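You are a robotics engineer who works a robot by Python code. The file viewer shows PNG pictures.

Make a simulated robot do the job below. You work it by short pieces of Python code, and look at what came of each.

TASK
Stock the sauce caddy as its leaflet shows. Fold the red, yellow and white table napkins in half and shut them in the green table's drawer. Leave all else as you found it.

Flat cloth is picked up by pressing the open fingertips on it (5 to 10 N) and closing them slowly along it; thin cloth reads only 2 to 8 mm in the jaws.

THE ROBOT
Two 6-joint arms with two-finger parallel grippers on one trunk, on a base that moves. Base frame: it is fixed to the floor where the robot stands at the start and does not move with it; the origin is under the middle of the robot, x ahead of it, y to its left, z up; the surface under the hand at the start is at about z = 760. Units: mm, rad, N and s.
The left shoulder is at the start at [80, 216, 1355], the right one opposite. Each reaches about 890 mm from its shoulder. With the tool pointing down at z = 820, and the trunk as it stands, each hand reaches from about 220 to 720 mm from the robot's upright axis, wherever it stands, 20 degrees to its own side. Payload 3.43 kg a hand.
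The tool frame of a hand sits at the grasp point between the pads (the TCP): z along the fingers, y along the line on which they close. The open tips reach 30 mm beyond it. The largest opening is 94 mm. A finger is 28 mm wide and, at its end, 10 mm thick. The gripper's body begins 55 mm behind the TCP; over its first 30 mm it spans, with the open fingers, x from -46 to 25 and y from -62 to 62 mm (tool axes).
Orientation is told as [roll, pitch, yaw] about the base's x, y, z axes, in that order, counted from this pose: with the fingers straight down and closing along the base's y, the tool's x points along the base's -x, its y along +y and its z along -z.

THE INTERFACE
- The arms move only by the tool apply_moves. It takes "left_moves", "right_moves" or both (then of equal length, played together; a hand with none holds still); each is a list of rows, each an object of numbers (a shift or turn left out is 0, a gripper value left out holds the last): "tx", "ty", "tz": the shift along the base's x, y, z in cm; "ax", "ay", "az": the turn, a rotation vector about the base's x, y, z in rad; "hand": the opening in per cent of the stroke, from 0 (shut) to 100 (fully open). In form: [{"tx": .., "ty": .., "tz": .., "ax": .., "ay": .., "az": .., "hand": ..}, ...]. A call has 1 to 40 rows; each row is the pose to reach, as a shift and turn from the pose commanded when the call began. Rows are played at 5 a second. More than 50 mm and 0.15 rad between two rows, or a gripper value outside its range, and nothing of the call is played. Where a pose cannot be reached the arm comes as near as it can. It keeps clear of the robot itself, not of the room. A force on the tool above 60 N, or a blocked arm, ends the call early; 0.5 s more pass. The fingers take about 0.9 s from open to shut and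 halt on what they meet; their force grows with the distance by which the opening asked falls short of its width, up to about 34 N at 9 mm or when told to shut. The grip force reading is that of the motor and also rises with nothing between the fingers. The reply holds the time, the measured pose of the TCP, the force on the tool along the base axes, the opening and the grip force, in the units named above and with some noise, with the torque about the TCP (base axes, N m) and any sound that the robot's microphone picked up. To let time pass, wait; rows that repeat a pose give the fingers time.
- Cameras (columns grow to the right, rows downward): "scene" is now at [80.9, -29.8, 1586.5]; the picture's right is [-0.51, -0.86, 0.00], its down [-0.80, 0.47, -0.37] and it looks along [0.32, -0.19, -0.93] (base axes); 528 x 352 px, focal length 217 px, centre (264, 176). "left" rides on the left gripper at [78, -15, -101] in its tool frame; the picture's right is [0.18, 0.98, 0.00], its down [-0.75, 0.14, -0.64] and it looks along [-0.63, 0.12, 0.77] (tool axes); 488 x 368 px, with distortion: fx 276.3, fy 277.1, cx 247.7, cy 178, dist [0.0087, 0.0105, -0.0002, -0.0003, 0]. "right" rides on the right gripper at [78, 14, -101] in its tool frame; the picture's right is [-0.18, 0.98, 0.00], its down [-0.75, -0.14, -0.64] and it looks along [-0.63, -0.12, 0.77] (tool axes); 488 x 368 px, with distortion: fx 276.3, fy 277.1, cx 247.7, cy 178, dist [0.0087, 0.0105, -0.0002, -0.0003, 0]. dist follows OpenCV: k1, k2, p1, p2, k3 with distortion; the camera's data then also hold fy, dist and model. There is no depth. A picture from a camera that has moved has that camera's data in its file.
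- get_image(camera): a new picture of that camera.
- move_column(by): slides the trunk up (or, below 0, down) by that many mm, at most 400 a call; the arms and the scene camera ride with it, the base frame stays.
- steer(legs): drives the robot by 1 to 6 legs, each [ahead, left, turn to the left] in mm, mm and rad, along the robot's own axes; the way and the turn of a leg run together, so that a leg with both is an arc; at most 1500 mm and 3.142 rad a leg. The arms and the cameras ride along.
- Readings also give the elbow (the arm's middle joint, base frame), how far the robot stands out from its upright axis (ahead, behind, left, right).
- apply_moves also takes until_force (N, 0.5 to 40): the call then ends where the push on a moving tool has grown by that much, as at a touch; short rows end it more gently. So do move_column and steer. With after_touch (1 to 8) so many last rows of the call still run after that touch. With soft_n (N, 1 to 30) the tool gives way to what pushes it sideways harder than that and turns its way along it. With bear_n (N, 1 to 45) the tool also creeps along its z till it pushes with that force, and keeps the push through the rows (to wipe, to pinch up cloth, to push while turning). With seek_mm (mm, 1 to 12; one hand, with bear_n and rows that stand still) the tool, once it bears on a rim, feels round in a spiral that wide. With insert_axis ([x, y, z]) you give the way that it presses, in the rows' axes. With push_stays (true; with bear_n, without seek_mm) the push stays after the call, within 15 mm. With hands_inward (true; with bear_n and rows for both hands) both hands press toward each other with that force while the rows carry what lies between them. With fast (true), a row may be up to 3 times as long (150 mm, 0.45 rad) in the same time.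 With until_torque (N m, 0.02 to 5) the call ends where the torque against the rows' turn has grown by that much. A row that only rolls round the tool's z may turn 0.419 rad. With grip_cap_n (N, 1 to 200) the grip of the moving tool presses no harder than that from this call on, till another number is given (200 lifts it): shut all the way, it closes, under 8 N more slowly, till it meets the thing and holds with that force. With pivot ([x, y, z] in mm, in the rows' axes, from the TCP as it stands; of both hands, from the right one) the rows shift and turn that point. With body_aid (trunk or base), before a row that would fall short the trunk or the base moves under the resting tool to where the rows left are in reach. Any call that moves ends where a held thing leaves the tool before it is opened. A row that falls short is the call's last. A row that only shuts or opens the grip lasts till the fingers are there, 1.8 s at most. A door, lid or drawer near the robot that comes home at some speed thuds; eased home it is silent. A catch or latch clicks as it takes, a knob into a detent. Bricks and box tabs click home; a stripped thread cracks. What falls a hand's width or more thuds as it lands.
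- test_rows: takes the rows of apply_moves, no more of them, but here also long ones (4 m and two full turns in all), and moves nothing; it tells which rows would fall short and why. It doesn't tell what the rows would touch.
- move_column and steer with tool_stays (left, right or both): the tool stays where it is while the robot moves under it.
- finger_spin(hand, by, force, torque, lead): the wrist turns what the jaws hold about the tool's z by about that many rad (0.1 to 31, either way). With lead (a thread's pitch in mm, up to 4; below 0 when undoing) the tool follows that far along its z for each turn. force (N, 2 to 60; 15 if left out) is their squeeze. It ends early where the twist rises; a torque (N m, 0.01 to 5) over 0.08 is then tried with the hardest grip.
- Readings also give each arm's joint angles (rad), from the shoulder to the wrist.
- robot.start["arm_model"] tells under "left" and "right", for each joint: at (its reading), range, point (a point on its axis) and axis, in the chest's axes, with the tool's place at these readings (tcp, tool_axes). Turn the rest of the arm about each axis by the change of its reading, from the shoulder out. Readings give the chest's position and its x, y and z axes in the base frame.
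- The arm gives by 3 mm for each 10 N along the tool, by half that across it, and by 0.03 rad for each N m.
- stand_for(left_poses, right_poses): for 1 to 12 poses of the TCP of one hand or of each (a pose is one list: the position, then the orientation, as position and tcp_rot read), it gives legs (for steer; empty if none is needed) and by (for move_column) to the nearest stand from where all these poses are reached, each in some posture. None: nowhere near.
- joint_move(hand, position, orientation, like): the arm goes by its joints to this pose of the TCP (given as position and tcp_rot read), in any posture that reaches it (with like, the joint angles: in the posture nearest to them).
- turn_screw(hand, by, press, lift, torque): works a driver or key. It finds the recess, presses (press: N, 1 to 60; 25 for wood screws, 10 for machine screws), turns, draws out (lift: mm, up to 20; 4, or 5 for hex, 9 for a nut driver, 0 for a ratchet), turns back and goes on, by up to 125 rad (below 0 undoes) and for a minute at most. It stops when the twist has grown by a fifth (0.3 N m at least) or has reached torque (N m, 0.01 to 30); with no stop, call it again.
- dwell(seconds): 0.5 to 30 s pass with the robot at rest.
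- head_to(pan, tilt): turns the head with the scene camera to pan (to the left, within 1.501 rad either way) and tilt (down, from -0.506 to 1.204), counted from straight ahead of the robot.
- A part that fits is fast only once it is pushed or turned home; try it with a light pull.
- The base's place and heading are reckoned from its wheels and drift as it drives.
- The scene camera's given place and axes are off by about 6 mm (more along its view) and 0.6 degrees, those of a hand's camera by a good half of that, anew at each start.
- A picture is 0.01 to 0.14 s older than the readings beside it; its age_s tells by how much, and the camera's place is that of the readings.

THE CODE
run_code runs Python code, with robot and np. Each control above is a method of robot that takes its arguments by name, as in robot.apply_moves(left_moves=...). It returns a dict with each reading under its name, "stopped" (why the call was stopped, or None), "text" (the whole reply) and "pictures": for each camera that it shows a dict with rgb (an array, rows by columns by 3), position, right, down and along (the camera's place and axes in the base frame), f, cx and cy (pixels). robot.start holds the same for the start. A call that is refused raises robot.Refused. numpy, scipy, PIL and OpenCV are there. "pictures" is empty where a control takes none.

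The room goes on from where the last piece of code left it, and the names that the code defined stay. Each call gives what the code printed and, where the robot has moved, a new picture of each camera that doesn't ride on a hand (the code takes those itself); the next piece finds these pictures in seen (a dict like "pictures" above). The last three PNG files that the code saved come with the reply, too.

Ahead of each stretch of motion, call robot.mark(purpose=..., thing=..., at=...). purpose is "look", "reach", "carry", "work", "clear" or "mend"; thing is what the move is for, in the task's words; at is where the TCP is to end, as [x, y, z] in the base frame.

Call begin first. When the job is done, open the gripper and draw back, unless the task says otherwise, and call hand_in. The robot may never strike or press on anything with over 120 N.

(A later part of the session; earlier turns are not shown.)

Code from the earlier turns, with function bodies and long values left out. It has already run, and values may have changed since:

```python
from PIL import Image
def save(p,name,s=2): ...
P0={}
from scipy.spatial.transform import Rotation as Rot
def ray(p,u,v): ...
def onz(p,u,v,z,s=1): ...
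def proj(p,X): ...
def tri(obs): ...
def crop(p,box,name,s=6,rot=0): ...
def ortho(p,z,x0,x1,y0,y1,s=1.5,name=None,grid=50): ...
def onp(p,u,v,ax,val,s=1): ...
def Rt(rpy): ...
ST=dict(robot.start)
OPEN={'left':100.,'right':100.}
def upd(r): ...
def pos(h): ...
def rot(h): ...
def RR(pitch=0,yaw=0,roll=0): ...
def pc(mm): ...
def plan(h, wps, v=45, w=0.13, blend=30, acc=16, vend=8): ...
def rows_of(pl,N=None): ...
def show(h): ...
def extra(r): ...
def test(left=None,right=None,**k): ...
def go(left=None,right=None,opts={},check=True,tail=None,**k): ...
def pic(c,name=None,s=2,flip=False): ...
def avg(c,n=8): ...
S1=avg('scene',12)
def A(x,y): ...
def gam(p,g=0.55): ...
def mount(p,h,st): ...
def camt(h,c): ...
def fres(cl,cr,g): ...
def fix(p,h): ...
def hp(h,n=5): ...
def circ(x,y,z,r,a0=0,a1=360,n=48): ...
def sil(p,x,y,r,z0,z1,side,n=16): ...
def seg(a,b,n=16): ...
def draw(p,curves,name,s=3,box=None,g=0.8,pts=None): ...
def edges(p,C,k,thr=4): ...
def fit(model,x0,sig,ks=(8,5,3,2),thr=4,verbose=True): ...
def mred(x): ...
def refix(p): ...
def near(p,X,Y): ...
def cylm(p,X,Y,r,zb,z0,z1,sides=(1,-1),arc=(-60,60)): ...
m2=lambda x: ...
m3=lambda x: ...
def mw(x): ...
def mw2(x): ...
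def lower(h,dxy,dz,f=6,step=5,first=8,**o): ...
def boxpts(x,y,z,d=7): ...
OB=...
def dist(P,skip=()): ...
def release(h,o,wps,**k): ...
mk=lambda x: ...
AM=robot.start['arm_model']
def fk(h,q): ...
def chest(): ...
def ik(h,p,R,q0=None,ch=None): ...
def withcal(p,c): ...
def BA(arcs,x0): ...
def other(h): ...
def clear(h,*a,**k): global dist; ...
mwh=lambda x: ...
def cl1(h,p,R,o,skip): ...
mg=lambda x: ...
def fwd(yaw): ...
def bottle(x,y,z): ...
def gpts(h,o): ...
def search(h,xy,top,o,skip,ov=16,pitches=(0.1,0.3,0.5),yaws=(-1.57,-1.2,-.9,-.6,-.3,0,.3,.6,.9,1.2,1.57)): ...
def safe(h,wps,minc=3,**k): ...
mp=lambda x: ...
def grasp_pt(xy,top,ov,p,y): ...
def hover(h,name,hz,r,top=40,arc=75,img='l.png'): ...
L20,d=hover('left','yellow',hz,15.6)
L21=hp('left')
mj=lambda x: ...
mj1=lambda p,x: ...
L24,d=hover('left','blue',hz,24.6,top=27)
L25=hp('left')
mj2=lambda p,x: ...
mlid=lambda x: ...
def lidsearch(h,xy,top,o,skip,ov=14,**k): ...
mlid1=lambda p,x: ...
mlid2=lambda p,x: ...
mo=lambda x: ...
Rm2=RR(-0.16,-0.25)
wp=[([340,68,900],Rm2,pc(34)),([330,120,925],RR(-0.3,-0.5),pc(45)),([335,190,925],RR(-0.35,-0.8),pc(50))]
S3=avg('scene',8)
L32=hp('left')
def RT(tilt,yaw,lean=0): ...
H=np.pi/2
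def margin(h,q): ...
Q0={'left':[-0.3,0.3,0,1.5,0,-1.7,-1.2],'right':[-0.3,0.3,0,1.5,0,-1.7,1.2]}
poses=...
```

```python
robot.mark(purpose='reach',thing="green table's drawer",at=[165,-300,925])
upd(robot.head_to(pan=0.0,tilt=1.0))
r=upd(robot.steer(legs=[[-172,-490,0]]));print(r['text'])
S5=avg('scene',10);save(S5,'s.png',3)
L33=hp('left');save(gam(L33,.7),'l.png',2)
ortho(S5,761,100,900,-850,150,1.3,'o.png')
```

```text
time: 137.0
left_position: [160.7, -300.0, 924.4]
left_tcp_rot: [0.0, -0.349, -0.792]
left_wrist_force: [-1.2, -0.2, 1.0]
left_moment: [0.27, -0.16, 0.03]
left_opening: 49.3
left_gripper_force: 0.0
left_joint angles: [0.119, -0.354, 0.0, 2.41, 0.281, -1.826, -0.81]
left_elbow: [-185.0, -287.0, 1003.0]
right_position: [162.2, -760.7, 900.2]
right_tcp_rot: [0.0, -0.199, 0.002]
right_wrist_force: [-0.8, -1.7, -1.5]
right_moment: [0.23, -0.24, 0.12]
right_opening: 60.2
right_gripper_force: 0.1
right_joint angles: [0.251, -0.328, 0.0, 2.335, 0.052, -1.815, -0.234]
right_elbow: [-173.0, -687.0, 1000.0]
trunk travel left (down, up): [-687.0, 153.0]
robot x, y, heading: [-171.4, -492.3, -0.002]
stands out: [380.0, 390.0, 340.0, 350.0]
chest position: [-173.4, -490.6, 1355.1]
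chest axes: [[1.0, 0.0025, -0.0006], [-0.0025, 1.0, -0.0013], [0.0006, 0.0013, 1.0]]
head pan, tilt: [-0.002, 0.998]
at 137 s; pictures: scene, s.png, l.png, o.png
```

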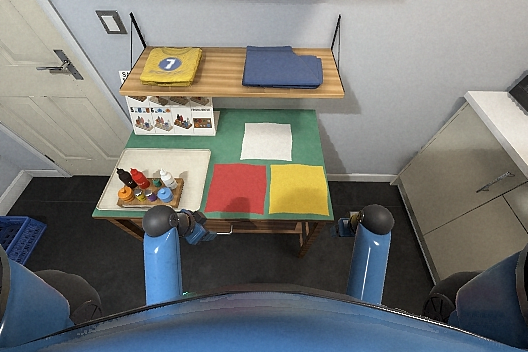

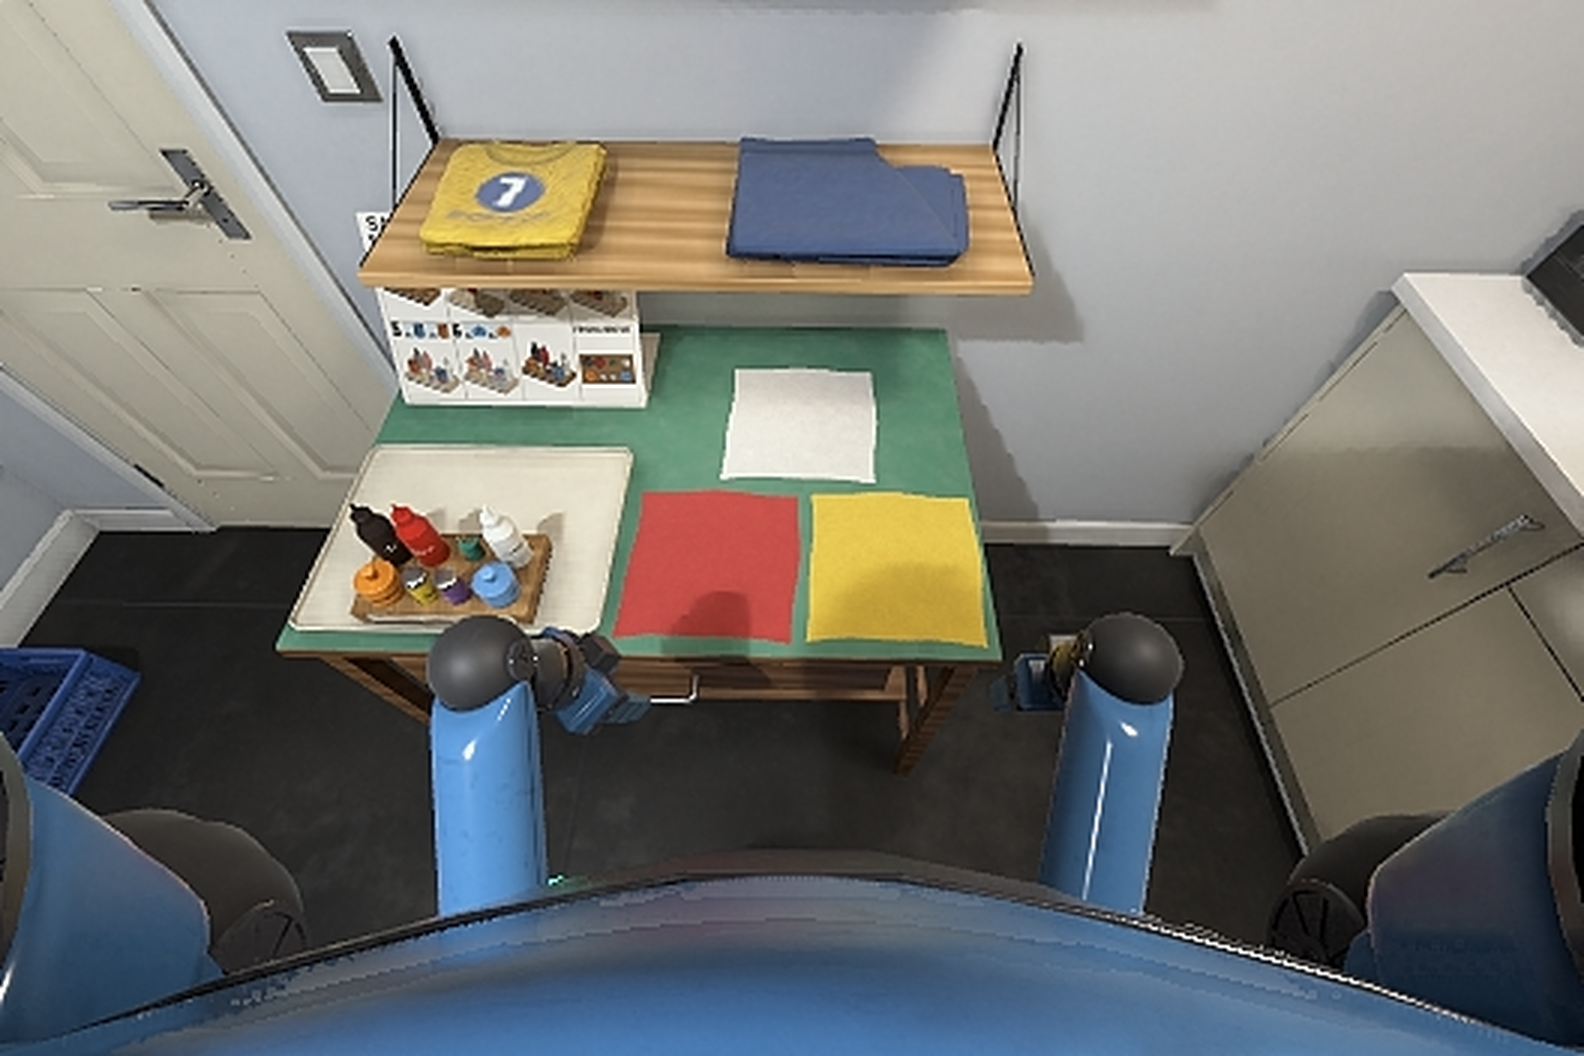

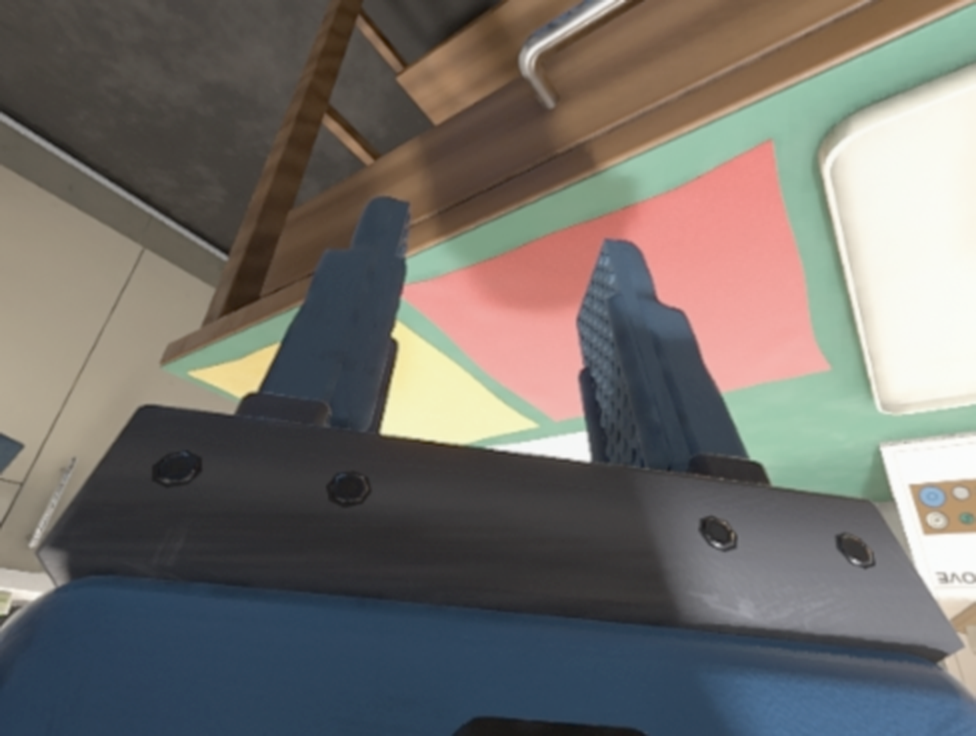

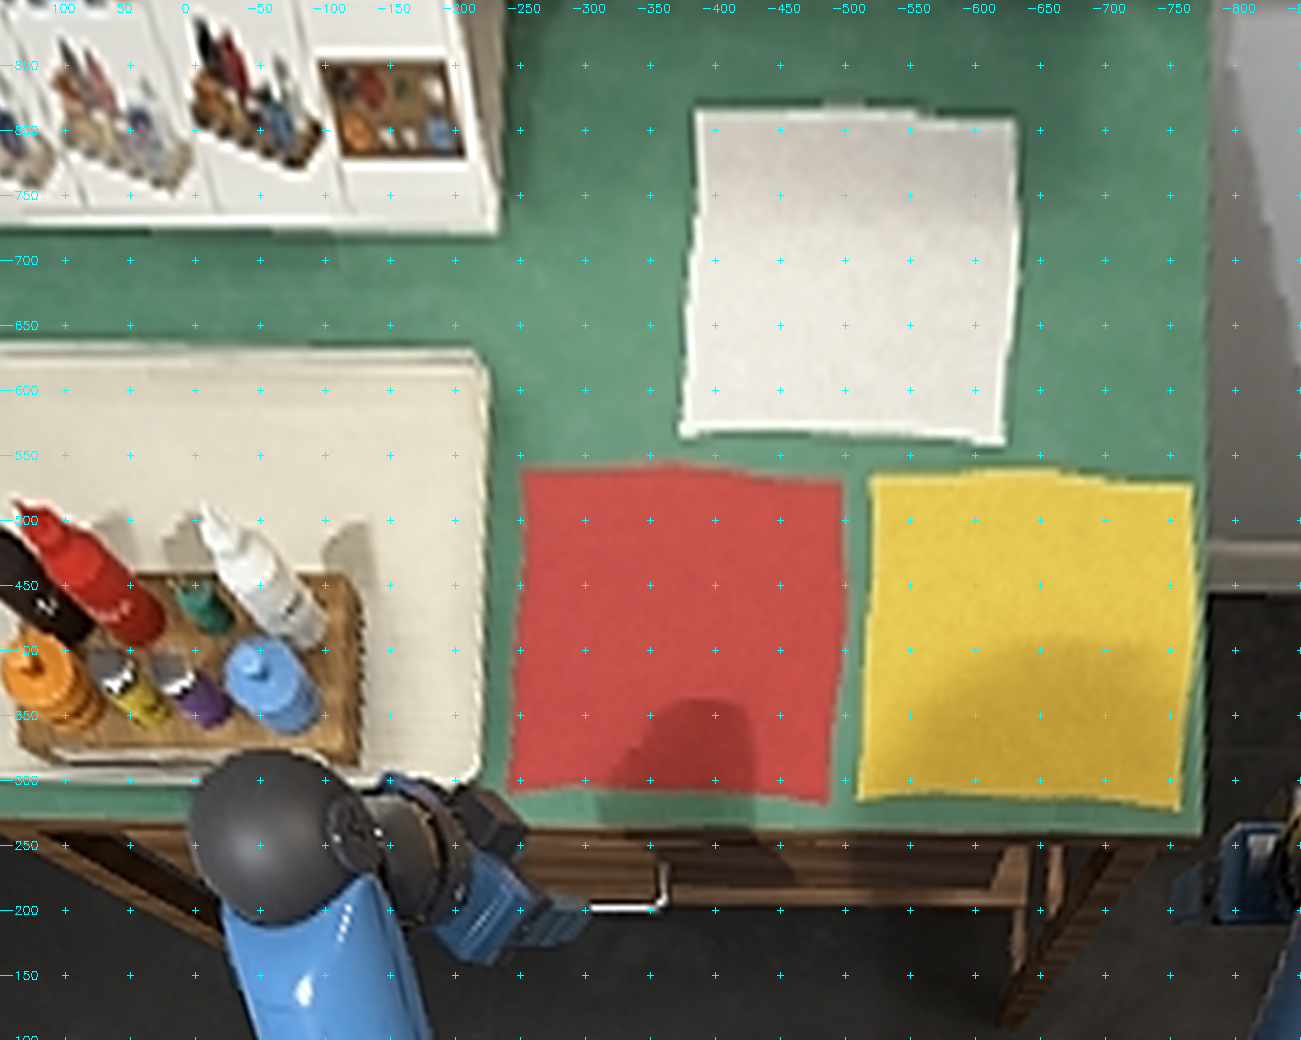

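```python
print('handle R corner',tri([(L33,525,55,2),(S5,693,699,3)]),'foot',tri([(L33,550,104,2),(S5,695,677,3)]))
print('front top edge',onp(L33,570,150,0,271,2),'bottom',onp(L33,438,124,0,271,2),'table edge',onz(L33,600,168,761,2))
BX={'shelf':((606,980),(-795,42),(1072,1108)),'table':((263,960),(-780,215),(730,761)),'apron':((270,960),(-760,200),(630,730)),'caddy':((308,443),(-134,107),(760,794)),'tray':((296,635),(-232,208),(760,776))}
Rh=RT(.5,-H);hb=np.array([229,-282,682.]);az=np.array([np.sin(.5),0,-np.cos(.5)])
g=hb-12*az
wp=[([172,-290,830],RT(.3,-1.25,.12),pc(42)),(g-62*az,Rh,pc(38))]
safe('left',wp+[(g,Rh,pc(36))],blend=40)
robot.mark(purpose='reach',thing="green table's drawer handle",at=list(map(float,g)))
go(left=wp,blend=40,v=38)
L34=hp('left')
draw(L34,[seg([231,-211,682],[229.5,-345,682]),seg([229.5,-345,682],[271,-346,682]),seg([266,-200,761],[263,-600,761])],'l.png',3)
```

```text
handle R corner (array([ 228.71, -347.6 ,  679.05]), [1.5, 1.5]) foot (array([ 259.58, -348.79,  685.22]), [1.3, 1.3])
front top edge [ 271.   -342.06  718.24] bottom [ 271.   -462.74  608.52] table edge [ 258.52 -317.68  761.  ]
finger-apron 8 at [ 223. -282.  693.]; finger-table 21 at [ 219. -282.  700.]; body-table 24 at [ 223. -282.  693.]
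left pos [193.1, -283.6, 747.4] rot [0.499, 0.0, -1.571] F [1.4, 0.6, 0.0] open 39.4 grip 0.0 t 139.1
  >> None | left joints allow a turn about the tool's z of: [1.396, -4.538]
at 139 s; pictures: scene, l.png
```

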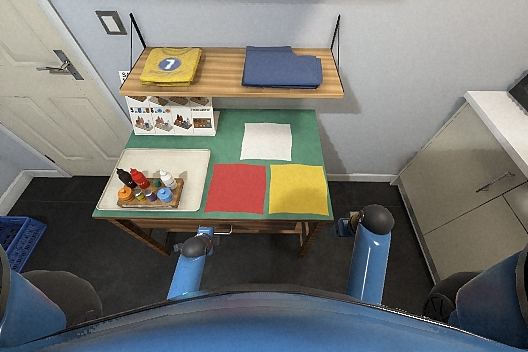

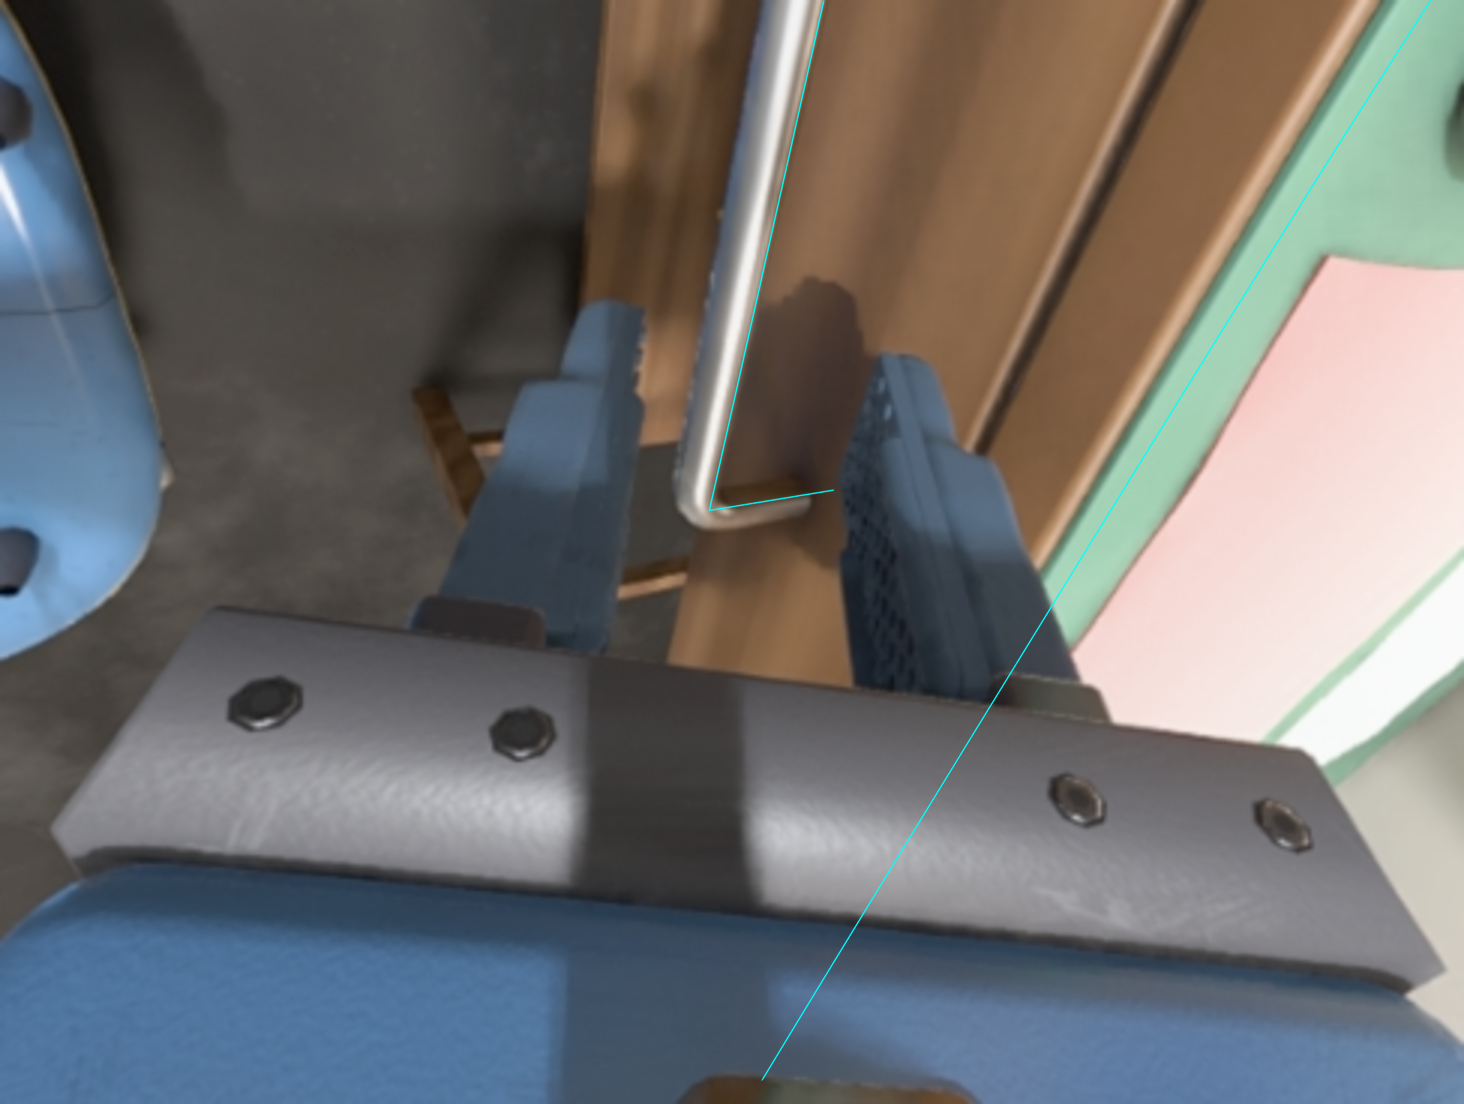

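```python
print('corner',tri([(L33,526,55,2),(L34,700,507,3)]),'foot',tri([(L33,551,104,2),(L34,806,503,3)]))
print('red corner',tri([(L33,773,140,2),(L34,1328,256,3)]))
def mbar(x):
    a=np.array([x[0]+x[2]*0,-285,x[1]]);u=np.array([x[2],1,0]);o=[]
    for p,y0,y1 in((L34,-40,55),(L33,-40,-8)):
        v=a-np.array(p['position']);n=np.cross(u,v);n/=np.linalg.norm(n)
        for s in(1,-1): o.append((p,seg(a+u*y0+s*x[3]*n,a+u*y1+s*x[3]*n,14)))
    return o
xb=fit(mbar,[225,680,0.012,5.5],[10,10,.02,1],ks=(8,5,3,2))
draw(L34,[C for p,C in mbar(xb) if p is L34],'l.png',3,(150,0,400,220));draw(L33,[C for p,C in mbar(xb) if p is L33],'a.png',4,(220,0,400,100))
print('edge',onz(L34,1380,5,761,3),onz(L34,1050,565,761,3),'front top',onp(L34,1175,5,0,261,3),'front bottom',onp(L34,690,600,0,261,3), 'base',onz(L34,160,450,250,3))
```

```text
corner (array([ 229.11, -348.  ,  676.96]), [0.6, 0.6]) foot (array([ 261.55, -349.61,  681.72]), [0.9, 0.9])
red corner (array([ 288.82, -241.48,  758.42]), [0.2, 0.2])
fit [233.77 665.2   -0.02   3.88] n 46 med res 0.46
edge [ 256.1  -208.89  761.  ] [ 256.17 -300.95  761.  ] front top [ 261.   -214.66  729.96] front bottom [ 261.   -434.47  635.38] base [  65.19 -603.57  250.  ]
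at 139 s; pictures: l.png, a.png
```

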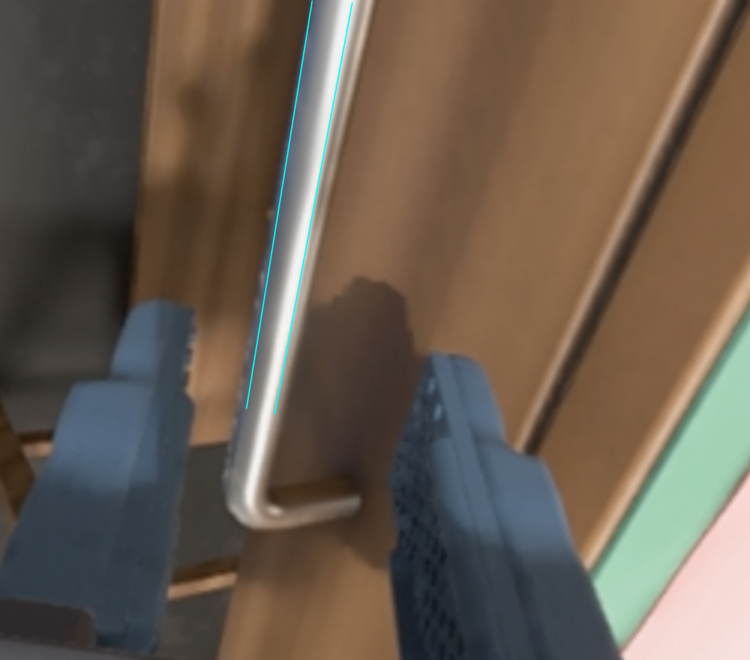

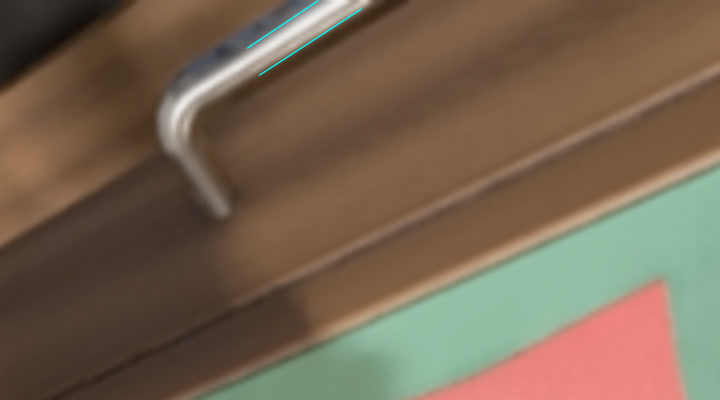

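```python
a,b=onz(L34,792,2,680,3),onz(L34,716,420,680,3);print(a,b)
hb=a+(b-a)*(-282-a[1])/(b[1]-a[1]);print(hb)
BX['table']=((256,960),(-780,215),(731,761));BX['apron']=((261,960),(-760,200),(633,730))
g=hb-15*az
wp=[(g-28*az,Rh,pc(29)),(g,Rh,pc(28))]
safe('left',wp,minc=4)
go(left=wp,v=20,tail=0,opts=dict(grip_cap_n=18))
H0=pos('left')
robot.mark(purpose='work',thing="green table's drawer",at=[float(H0[0]-225),float(H0[1]+2),float(H0[2])])
r=upd(robot.apply_moves(left_moves=[dict(tx=-0.5*i,ty=0.004*i) for i in range(1,6)],until_force=28));show('left');extra(r)
L35=hp('left');save(gam(L35,.8),'l.png',2)
```

```text
[ 225.65 -228.29  680.  ] [ 227.33 -317.2   680.  ]
[ 226.67 -282.    680.  ]
finger-apron 7 at [ 219. -282.  693.]; body-table 21 at [ 219. -282.  693.]; finger-table 22 at [ 197. -283.  739.]
left pos [220.2, -281.6, 693.8] rot [0.503, 0.0, -1.574] F [2.9, 0.7, 0.6] open 11.9 grip 16.7 t 142.3
  >> None | left joints allow a turn about the tool's z of: [1.396, -4.538]
left pos [198.0, -281.3, 693.8] rot [0.508, 0.0, -1.574] F [8.0, 0.0, -0.1] open 11.9 grip 17.0 t 143.7
  >> None | left joints allow a turn about the tool's z of: [1.396, -4.538]
at 144 s; pictures: scene, l.png
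```

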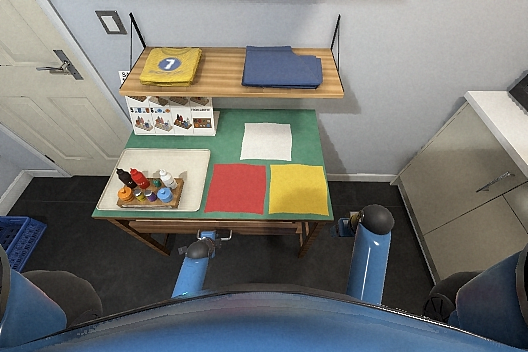

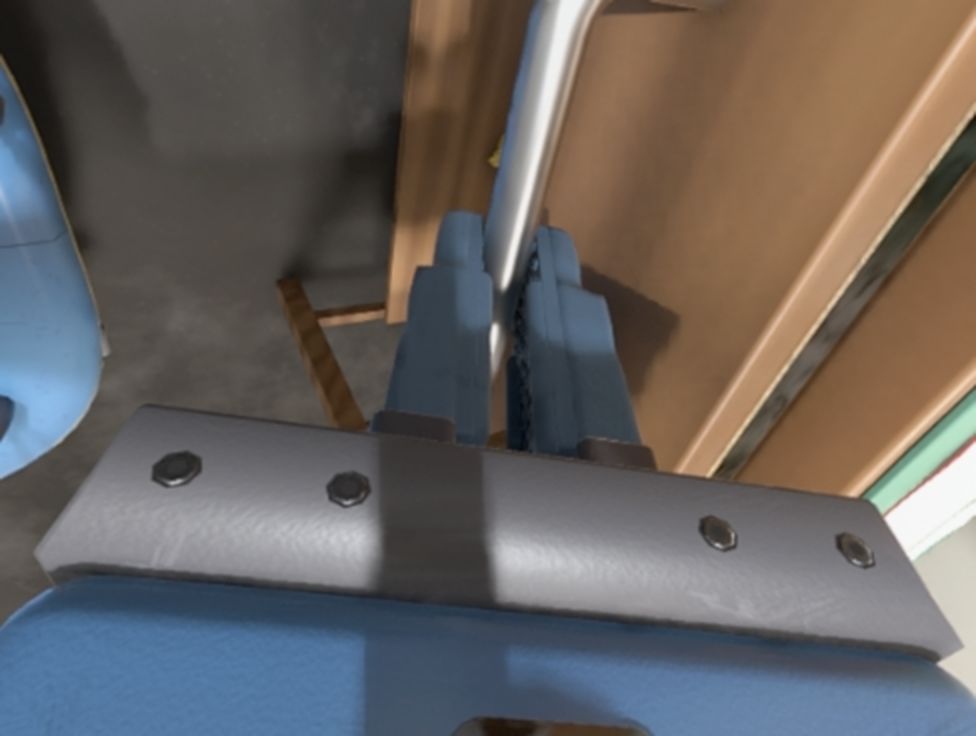

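```python
def azt(t): return np.array([np.sin(t),0,-np.cos(t)])
bar=pos('left')+15*azt(.5)
wp=[(bar+[-100,1,0]-15*azt(.3),RT(.3,-H)),(bar+[-205,2,0]-15*azt(.04),RT(.04,-H))]
r=go(left=wp,v=9,acc=6,opts=dict(until_force=22))
S6=avg('scene',8);crop(gam(S6,.8),(90,170,350,310),'s.png',6)
L36=hp('left');save(gam(L36,.8),'l.png',2);R18=hp('right');save(gam(R18,.8),'r.png',2)
print(ST['left_joint angles'],ST['chest position'])
```

```text
left pos [-0.2, -279.0, 697.4] rot [0.051, 0.007, -1.573] F [7.8, 1.1, 6.2] open 11.9 grip 17.0 t 152.0
  >> None | left joints allow a turn about the tool's z of: [1.396, -4.538]
[-0.047, -0.681, 0.0, 1.887, -0.009, -1.154, -1.525] [-173.6, -492.5, 1355.1]
at 152 s; pictures: scene, s.png, l.png, r.png
```

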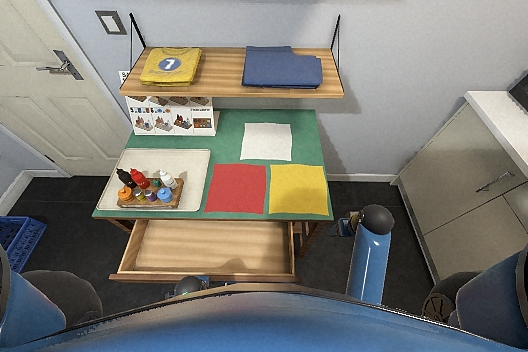

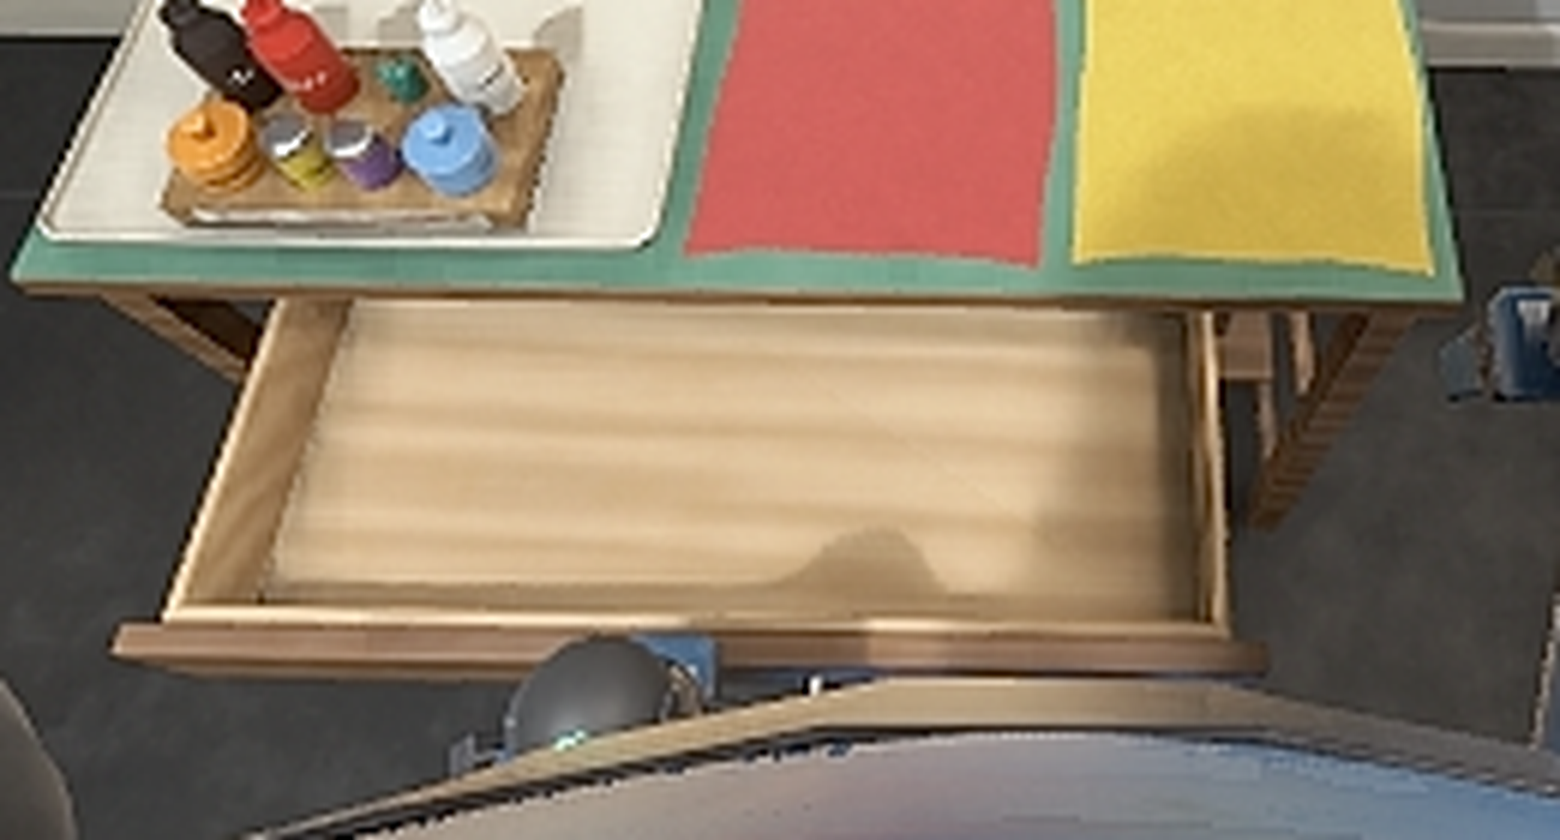

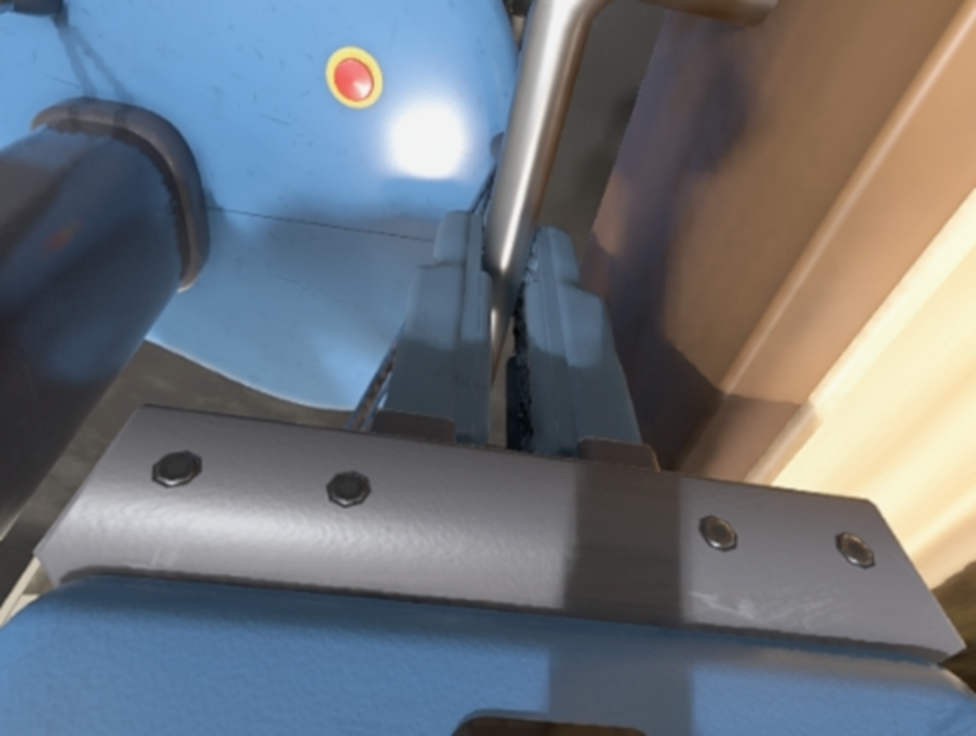

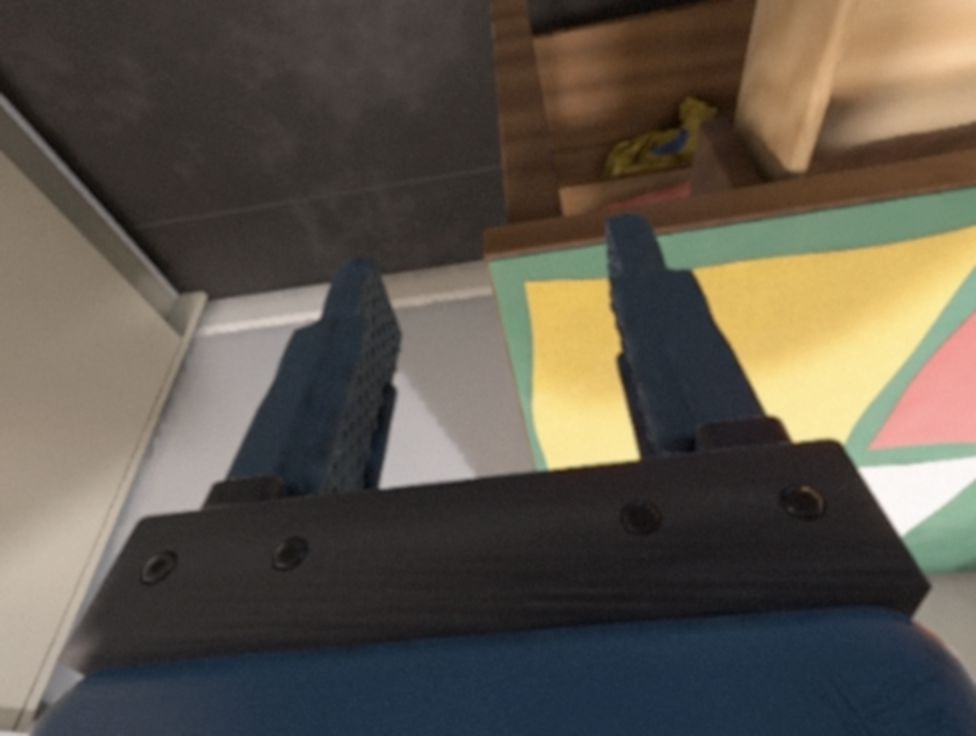

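```python
def B(x,y): return (540+x,1020+y)
for n,(x,y),z in (('front L',(115,640),729),('front R',(1268,660),729),('wall top L',(183,603),715),('wall top R',(1212,620),715),('floor L',(262,597),648),('floor R',(1200,618),648),('floor L back',(352,305),648)):
    print(n,onz(S6,*B(x,y),z,6))
BX.update(dfront=((33,68),(-650,95),(633,730)),dright=((50,270),(-622,-603),(640,722)),dleft=((50,270),(45,62),(640,722)),dfloor=((50,400),(-622,62),(636,648)))
del BX['apron']
def hands(c,yaw,z,half=90,tilt=0,lean=0):
    e=np.array([-np.sin(yaw),np.cos(yaw),0]);c=np.array([c[0],c[1],z],float);Rz=Rot.from_euler('z',yaw)
    return (c+half*e,Rz*RT(tilt,-H,lean)),(c-half*e,Rz*RT(tilt,H,lean))
(pl,Rl_),(pr,Rr_)=hands((411,-374),-0.04,832)
wl=[([2,-279,790],RT(.05,-H),pc(30)),([200,-281,850],RT(.1,-H),pc(60)),(pl,Rl_,pc(70))]
wr=[([260,-640,880],RR(-0.15,0.7),pc(66)),(pr,Rr_,pc(70))]
safe('left',wl,start=(pos('left'),rot('left'),pc(30)),blend=[45,80]);safe('right',wr,blend=80)
test(left=wl,right=wr,blend=60)
```

```text
front L [ 50.46  79.01 729.  ]
front R [  39.86 -626.9   729.  ]
wall top L [ 73.86  53.55 715.  ]
wall top R [  64.45 -596.    715.  ]
floor L [ 88.65  42.44 648.  ]
floor R [  75.93 -595.83  648.  ]
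floor L back [297.69  41.68 648.  ]
finger-dfront 4 at [   0. -279.  720.]; body-dfront 23 at [  -0. -279.  697.]
clear
14 every row is in reach
at 152 s; pictures: scene
```

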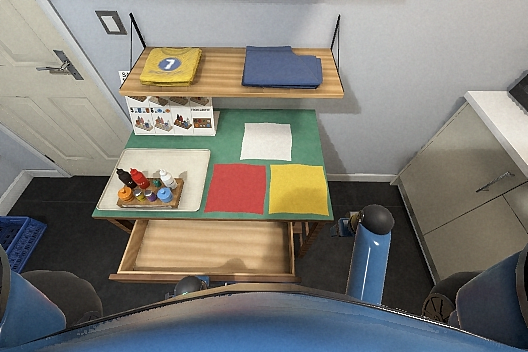

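```python
print('column front',[onz(L36,u,v,z,2) for u,v,z in ((180,290,300),(150,340,450),(20,510,700))])
bar=pos('left')+15*azt(.05)
wp=[(bar+[-52,0.5,-1]-15*azt(-.08),RT(-.08,-H))]
r=go(left=wp,v=9,acc=6,opts=dict(until_force=18))
print(ST['left_joint angles'],ST['left_elbow'])
S6=avg('scene',6);crop(gam(S6,.8),(90,170,350,310),'s.png',5)
```

```text
column front [array([-259.37, -572.74,  300.  ]), array([-216.87, -512.38,  450.  ]), array([-121.13, -357.79,  700.  ])]
left pos [-50.2, -278.4, 696.7] rot [-0.086, 0.002, -1.571] F [6.4, 2.2, 8.9] open 11.9 grip 17.0 t 154.5
  >> None | left joints allow a turn about the tool's z of: [1.396, -4.538]
[-0.038, -0.733, 0.0, 1.895, 0.002, -1.248, -1.536] [-310.0, -269.0, 1061.0]
at 154 s; pictures: scene, s.png
```

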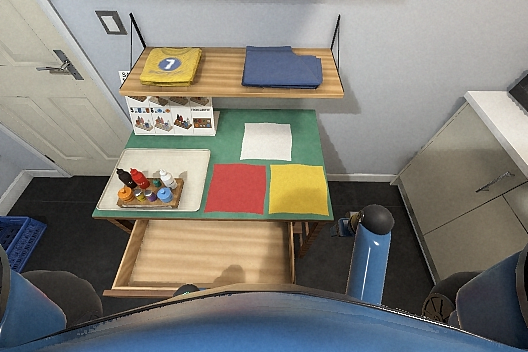

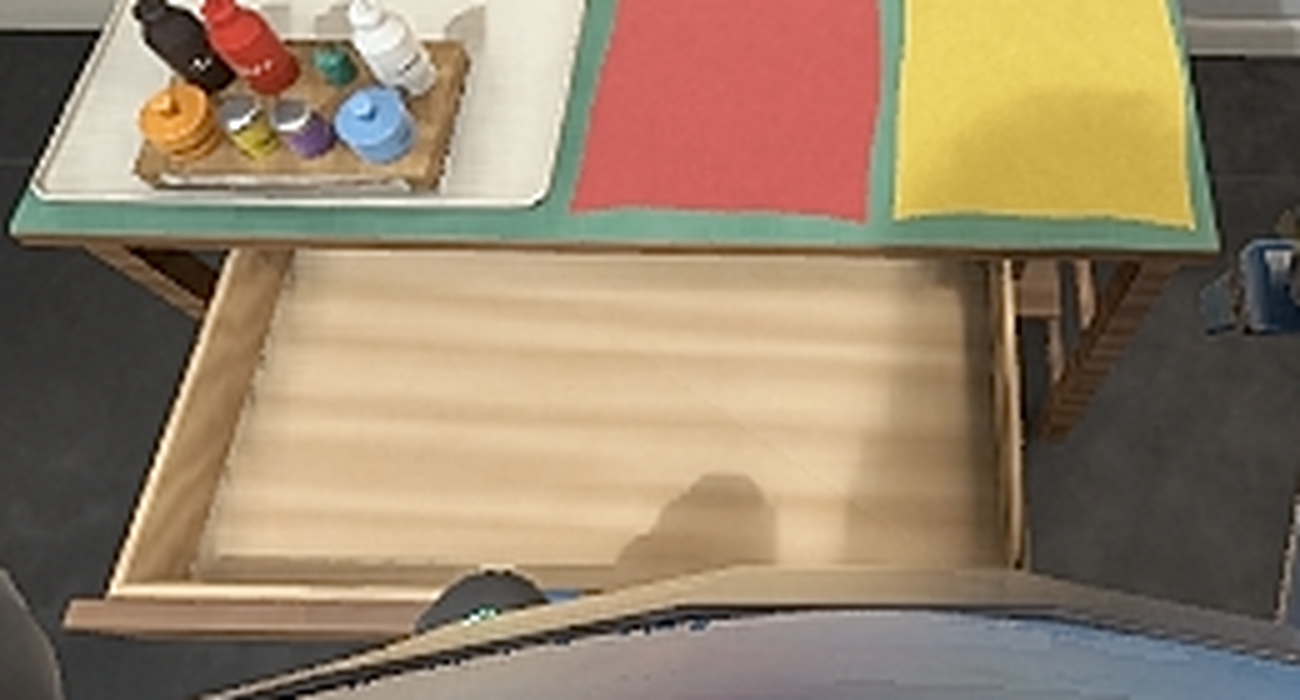

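```python
BX.update(dfront=((-17,20),(-650,95),(633,730)),dright=((0,270),(-615,-594),(640,722)),dleft=((0,270),(42,62),(640,722)),dfloor=((0,400),(-615,62),(636,648)))
wl=[([-50,-279,785],RT(-.08,-H),pc(26)),([190,-281,850],RT(.1,-H),pc(60)),(pl,Rl_,pc(70))]
safe('left',wl,start=(pos('left'),rot('left'),pc(26)),blend=[35,80],minc=1)
OPEN['left']=pc(26)
pL=plan('left',wl,blend=[35,80]);pR=plan('right',wr,blend=80);N=max(pL['N'],pR['N'])
mv=dict(left_moves=[dict(hand=pc(26))]+rows_of(pL,N),right_moves=[dict(hand=OPEN['right'])]+rows_of(pR,N))
t=robot.test_rows(**mv)['text'];print(t);assert 'every row is in reach' in t
robot.mark(purpose='reach',thing='red napkin',at=[float(pl[0]),float(pl[1]),791])
r=upd(robot.apply_moves(**mv));OPEN.update(left=pc(70),right=pc(70));show('left');show('right');extra(r);print(ST['chest position'])
L37=hp('left');R19=hp('right')
a=ortho(L37,760,240,600,-560,-200,2);b=ortho(R19,760,240,600,-560,-200,2);Image.fromarray(np.hstack([a,b])).save('o.png')
save(gam(L37,.8),'l.png',2)
```

```text
finger-dfront 3 at [ -50. -278.  697.]; body-dfront 17 at [ -50. -278.  697.]
every row is in reach
left pos [410.6, -284.4, 829.1] rot [-0.01, -0.009, -1.606] F [-0.5, -0.2, -0.2] open 71.0 grip 0.0 t 159.6
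right pos [407.1, -463.4, 832.0] rot [0.0, 0.0, 1.532] F [-1.0, -0.2, -0.6] open 68.3 grip 0.1 t 159.6
  >> None | left joints allow a turn about the tool's z of: [1.396, -4.538] / right joints allow a turn about the tool's z of: [4.014, -1.92]
[-174.3, -492.5, 1355.1]
at 160 s; pictures: scene, o.png, l.png
```

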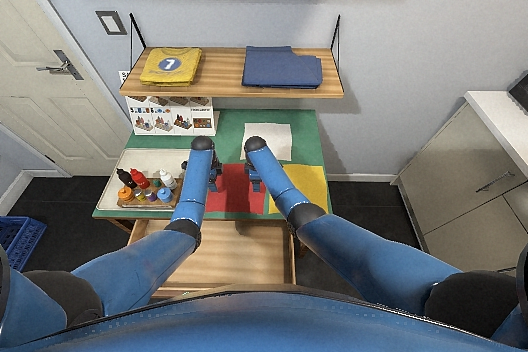

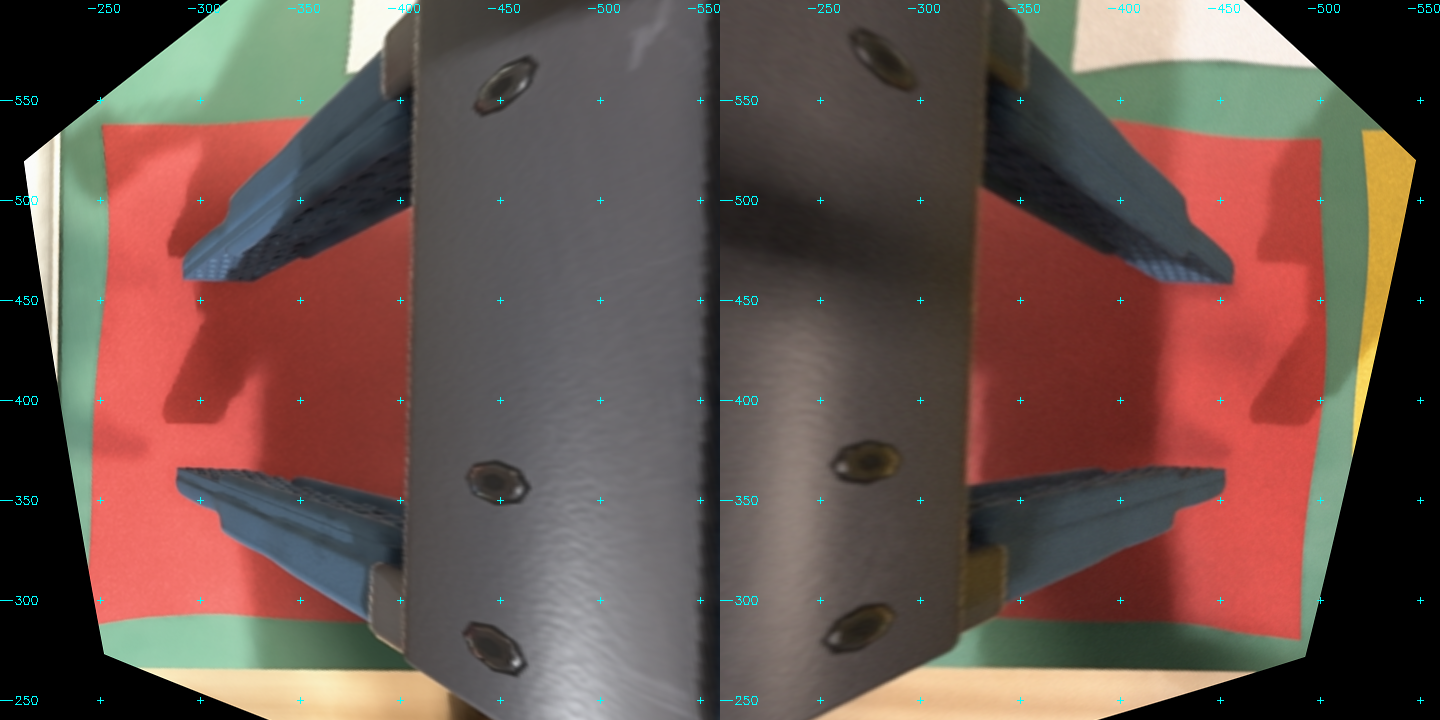

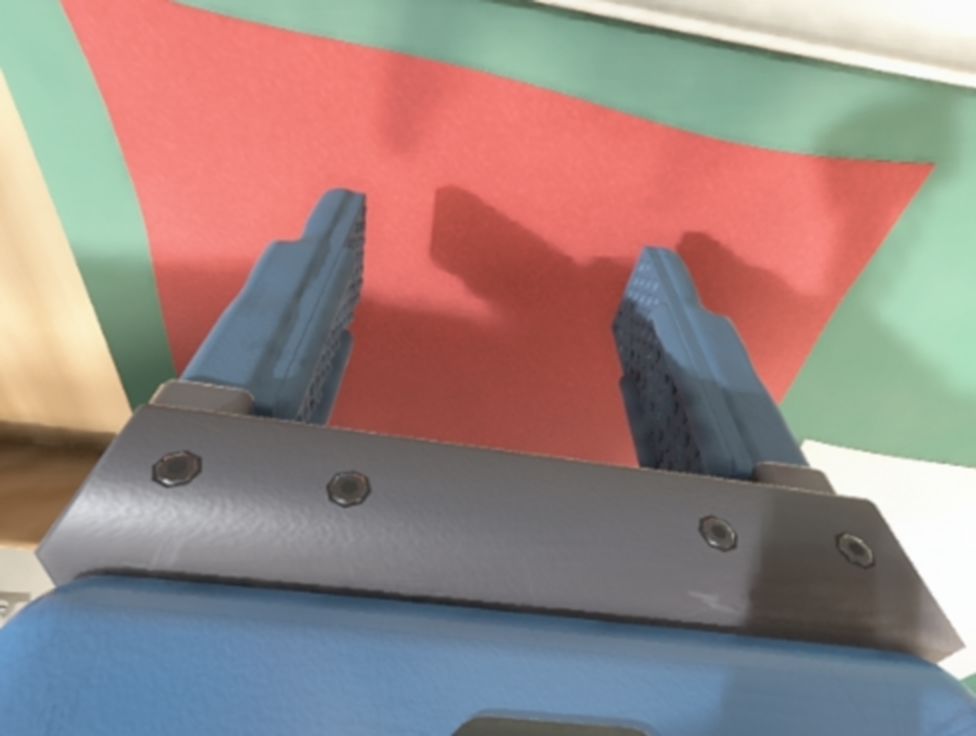

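```python
(pl,Rl_),(pr,Rr_)=hands((411.5,-374.5),-0.043,794.5,half=90.5)
go(left=[(pl,Rl_)],right=[(pr,Rr_)],v=20)
def both(rows,**o):
    r=upd(robot.apply_moves(left_moves=[dict(x) for x in rows],right_moves=[dict(x) for x in rows],**o));show('left');show('right');extra(r);return r
robot.mark(purpose='work',thing='red napkin',at=[float(pl[0]),float(pl[1]),790])
r=both([dict(tz=0)]*5,bear_n=7,grip_cap_n=200)
```

```text
left pos [415.9, -284.2, 794.0] rot [-0.003, 0.0, -1.614] F [0.1, -0.2, 0.2] open 71.0 grip 0.0 t 160.7
right pos [408.2, -465.3, 795.0] rot [0.0, 0.0, 1.531] F [-1.3, 0.1, 1.5] open 68.3 grip 0.1 t 160.7
  >> None | left joints allow a turn about the tool's z of: [1.396, -4.538] / right joints allow a turn about the tool's z of: [4.014, -1.92]
left pos [416.0, -284.3, 791.0] rot [-0.002, 0.003, -1.614] F [-0.2, 1.0, 6.8] open 69.8 grip 0.0 t 162.2
right pos [407.4, -465.6, 790.6] rot [0.0, 0.002, 1.531] F [-2.0, -0.5, 8.8] open 68.3 grip 0.2 t 162.2
  >> None | left joints allow a turn about the tool's z of: [1.396, -4.538] / right joints allow a turn about the tool's z of: [4.014, -1.92]
at 162 s; pictures: scene
```

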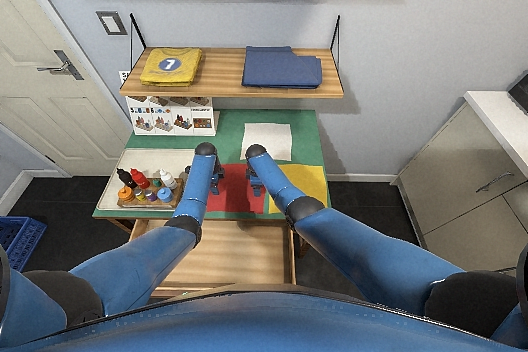

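```python
r=both([dict(hand=pc(o)) for o in np.linspace(63,0,10)]+[dict(hand=0)],bear_n=7)
OPEN.update(left=0.,right=0.)
L38=hp('left');R20=hp('right')
a=ortho(L38,762,240,600,-560,-200,2);b=ortho(R20,762,240,600,-560,-200,2);Image.fromarray(np.hstack([a,b])).save('o.png')
save(gam(L38,.8),'l.png',2);save(gam(R20,.8),'r.png',2)
```

```text
left pos [415.3, -284.8, 791.0] rot [0.004, 0.002, -1.614] F [-0.5, -3.0, 7.0] open 2.4 grip 30.9 t 166.8
right pos [408.0, -464.3, 790.7] rot [-0.005, -0.004, 1.527] F [-0.9, 0.2, 7.7] open 2.4 grip 32.4 t 166.8
  >> None | left joints allow a turn about the tool's z of: [1.396, -4.538] / right joints allow a turn about the tool's z of: [4.014, -1.92]
at 167 s; pictures: scene, o.png, l.png, r.png
```

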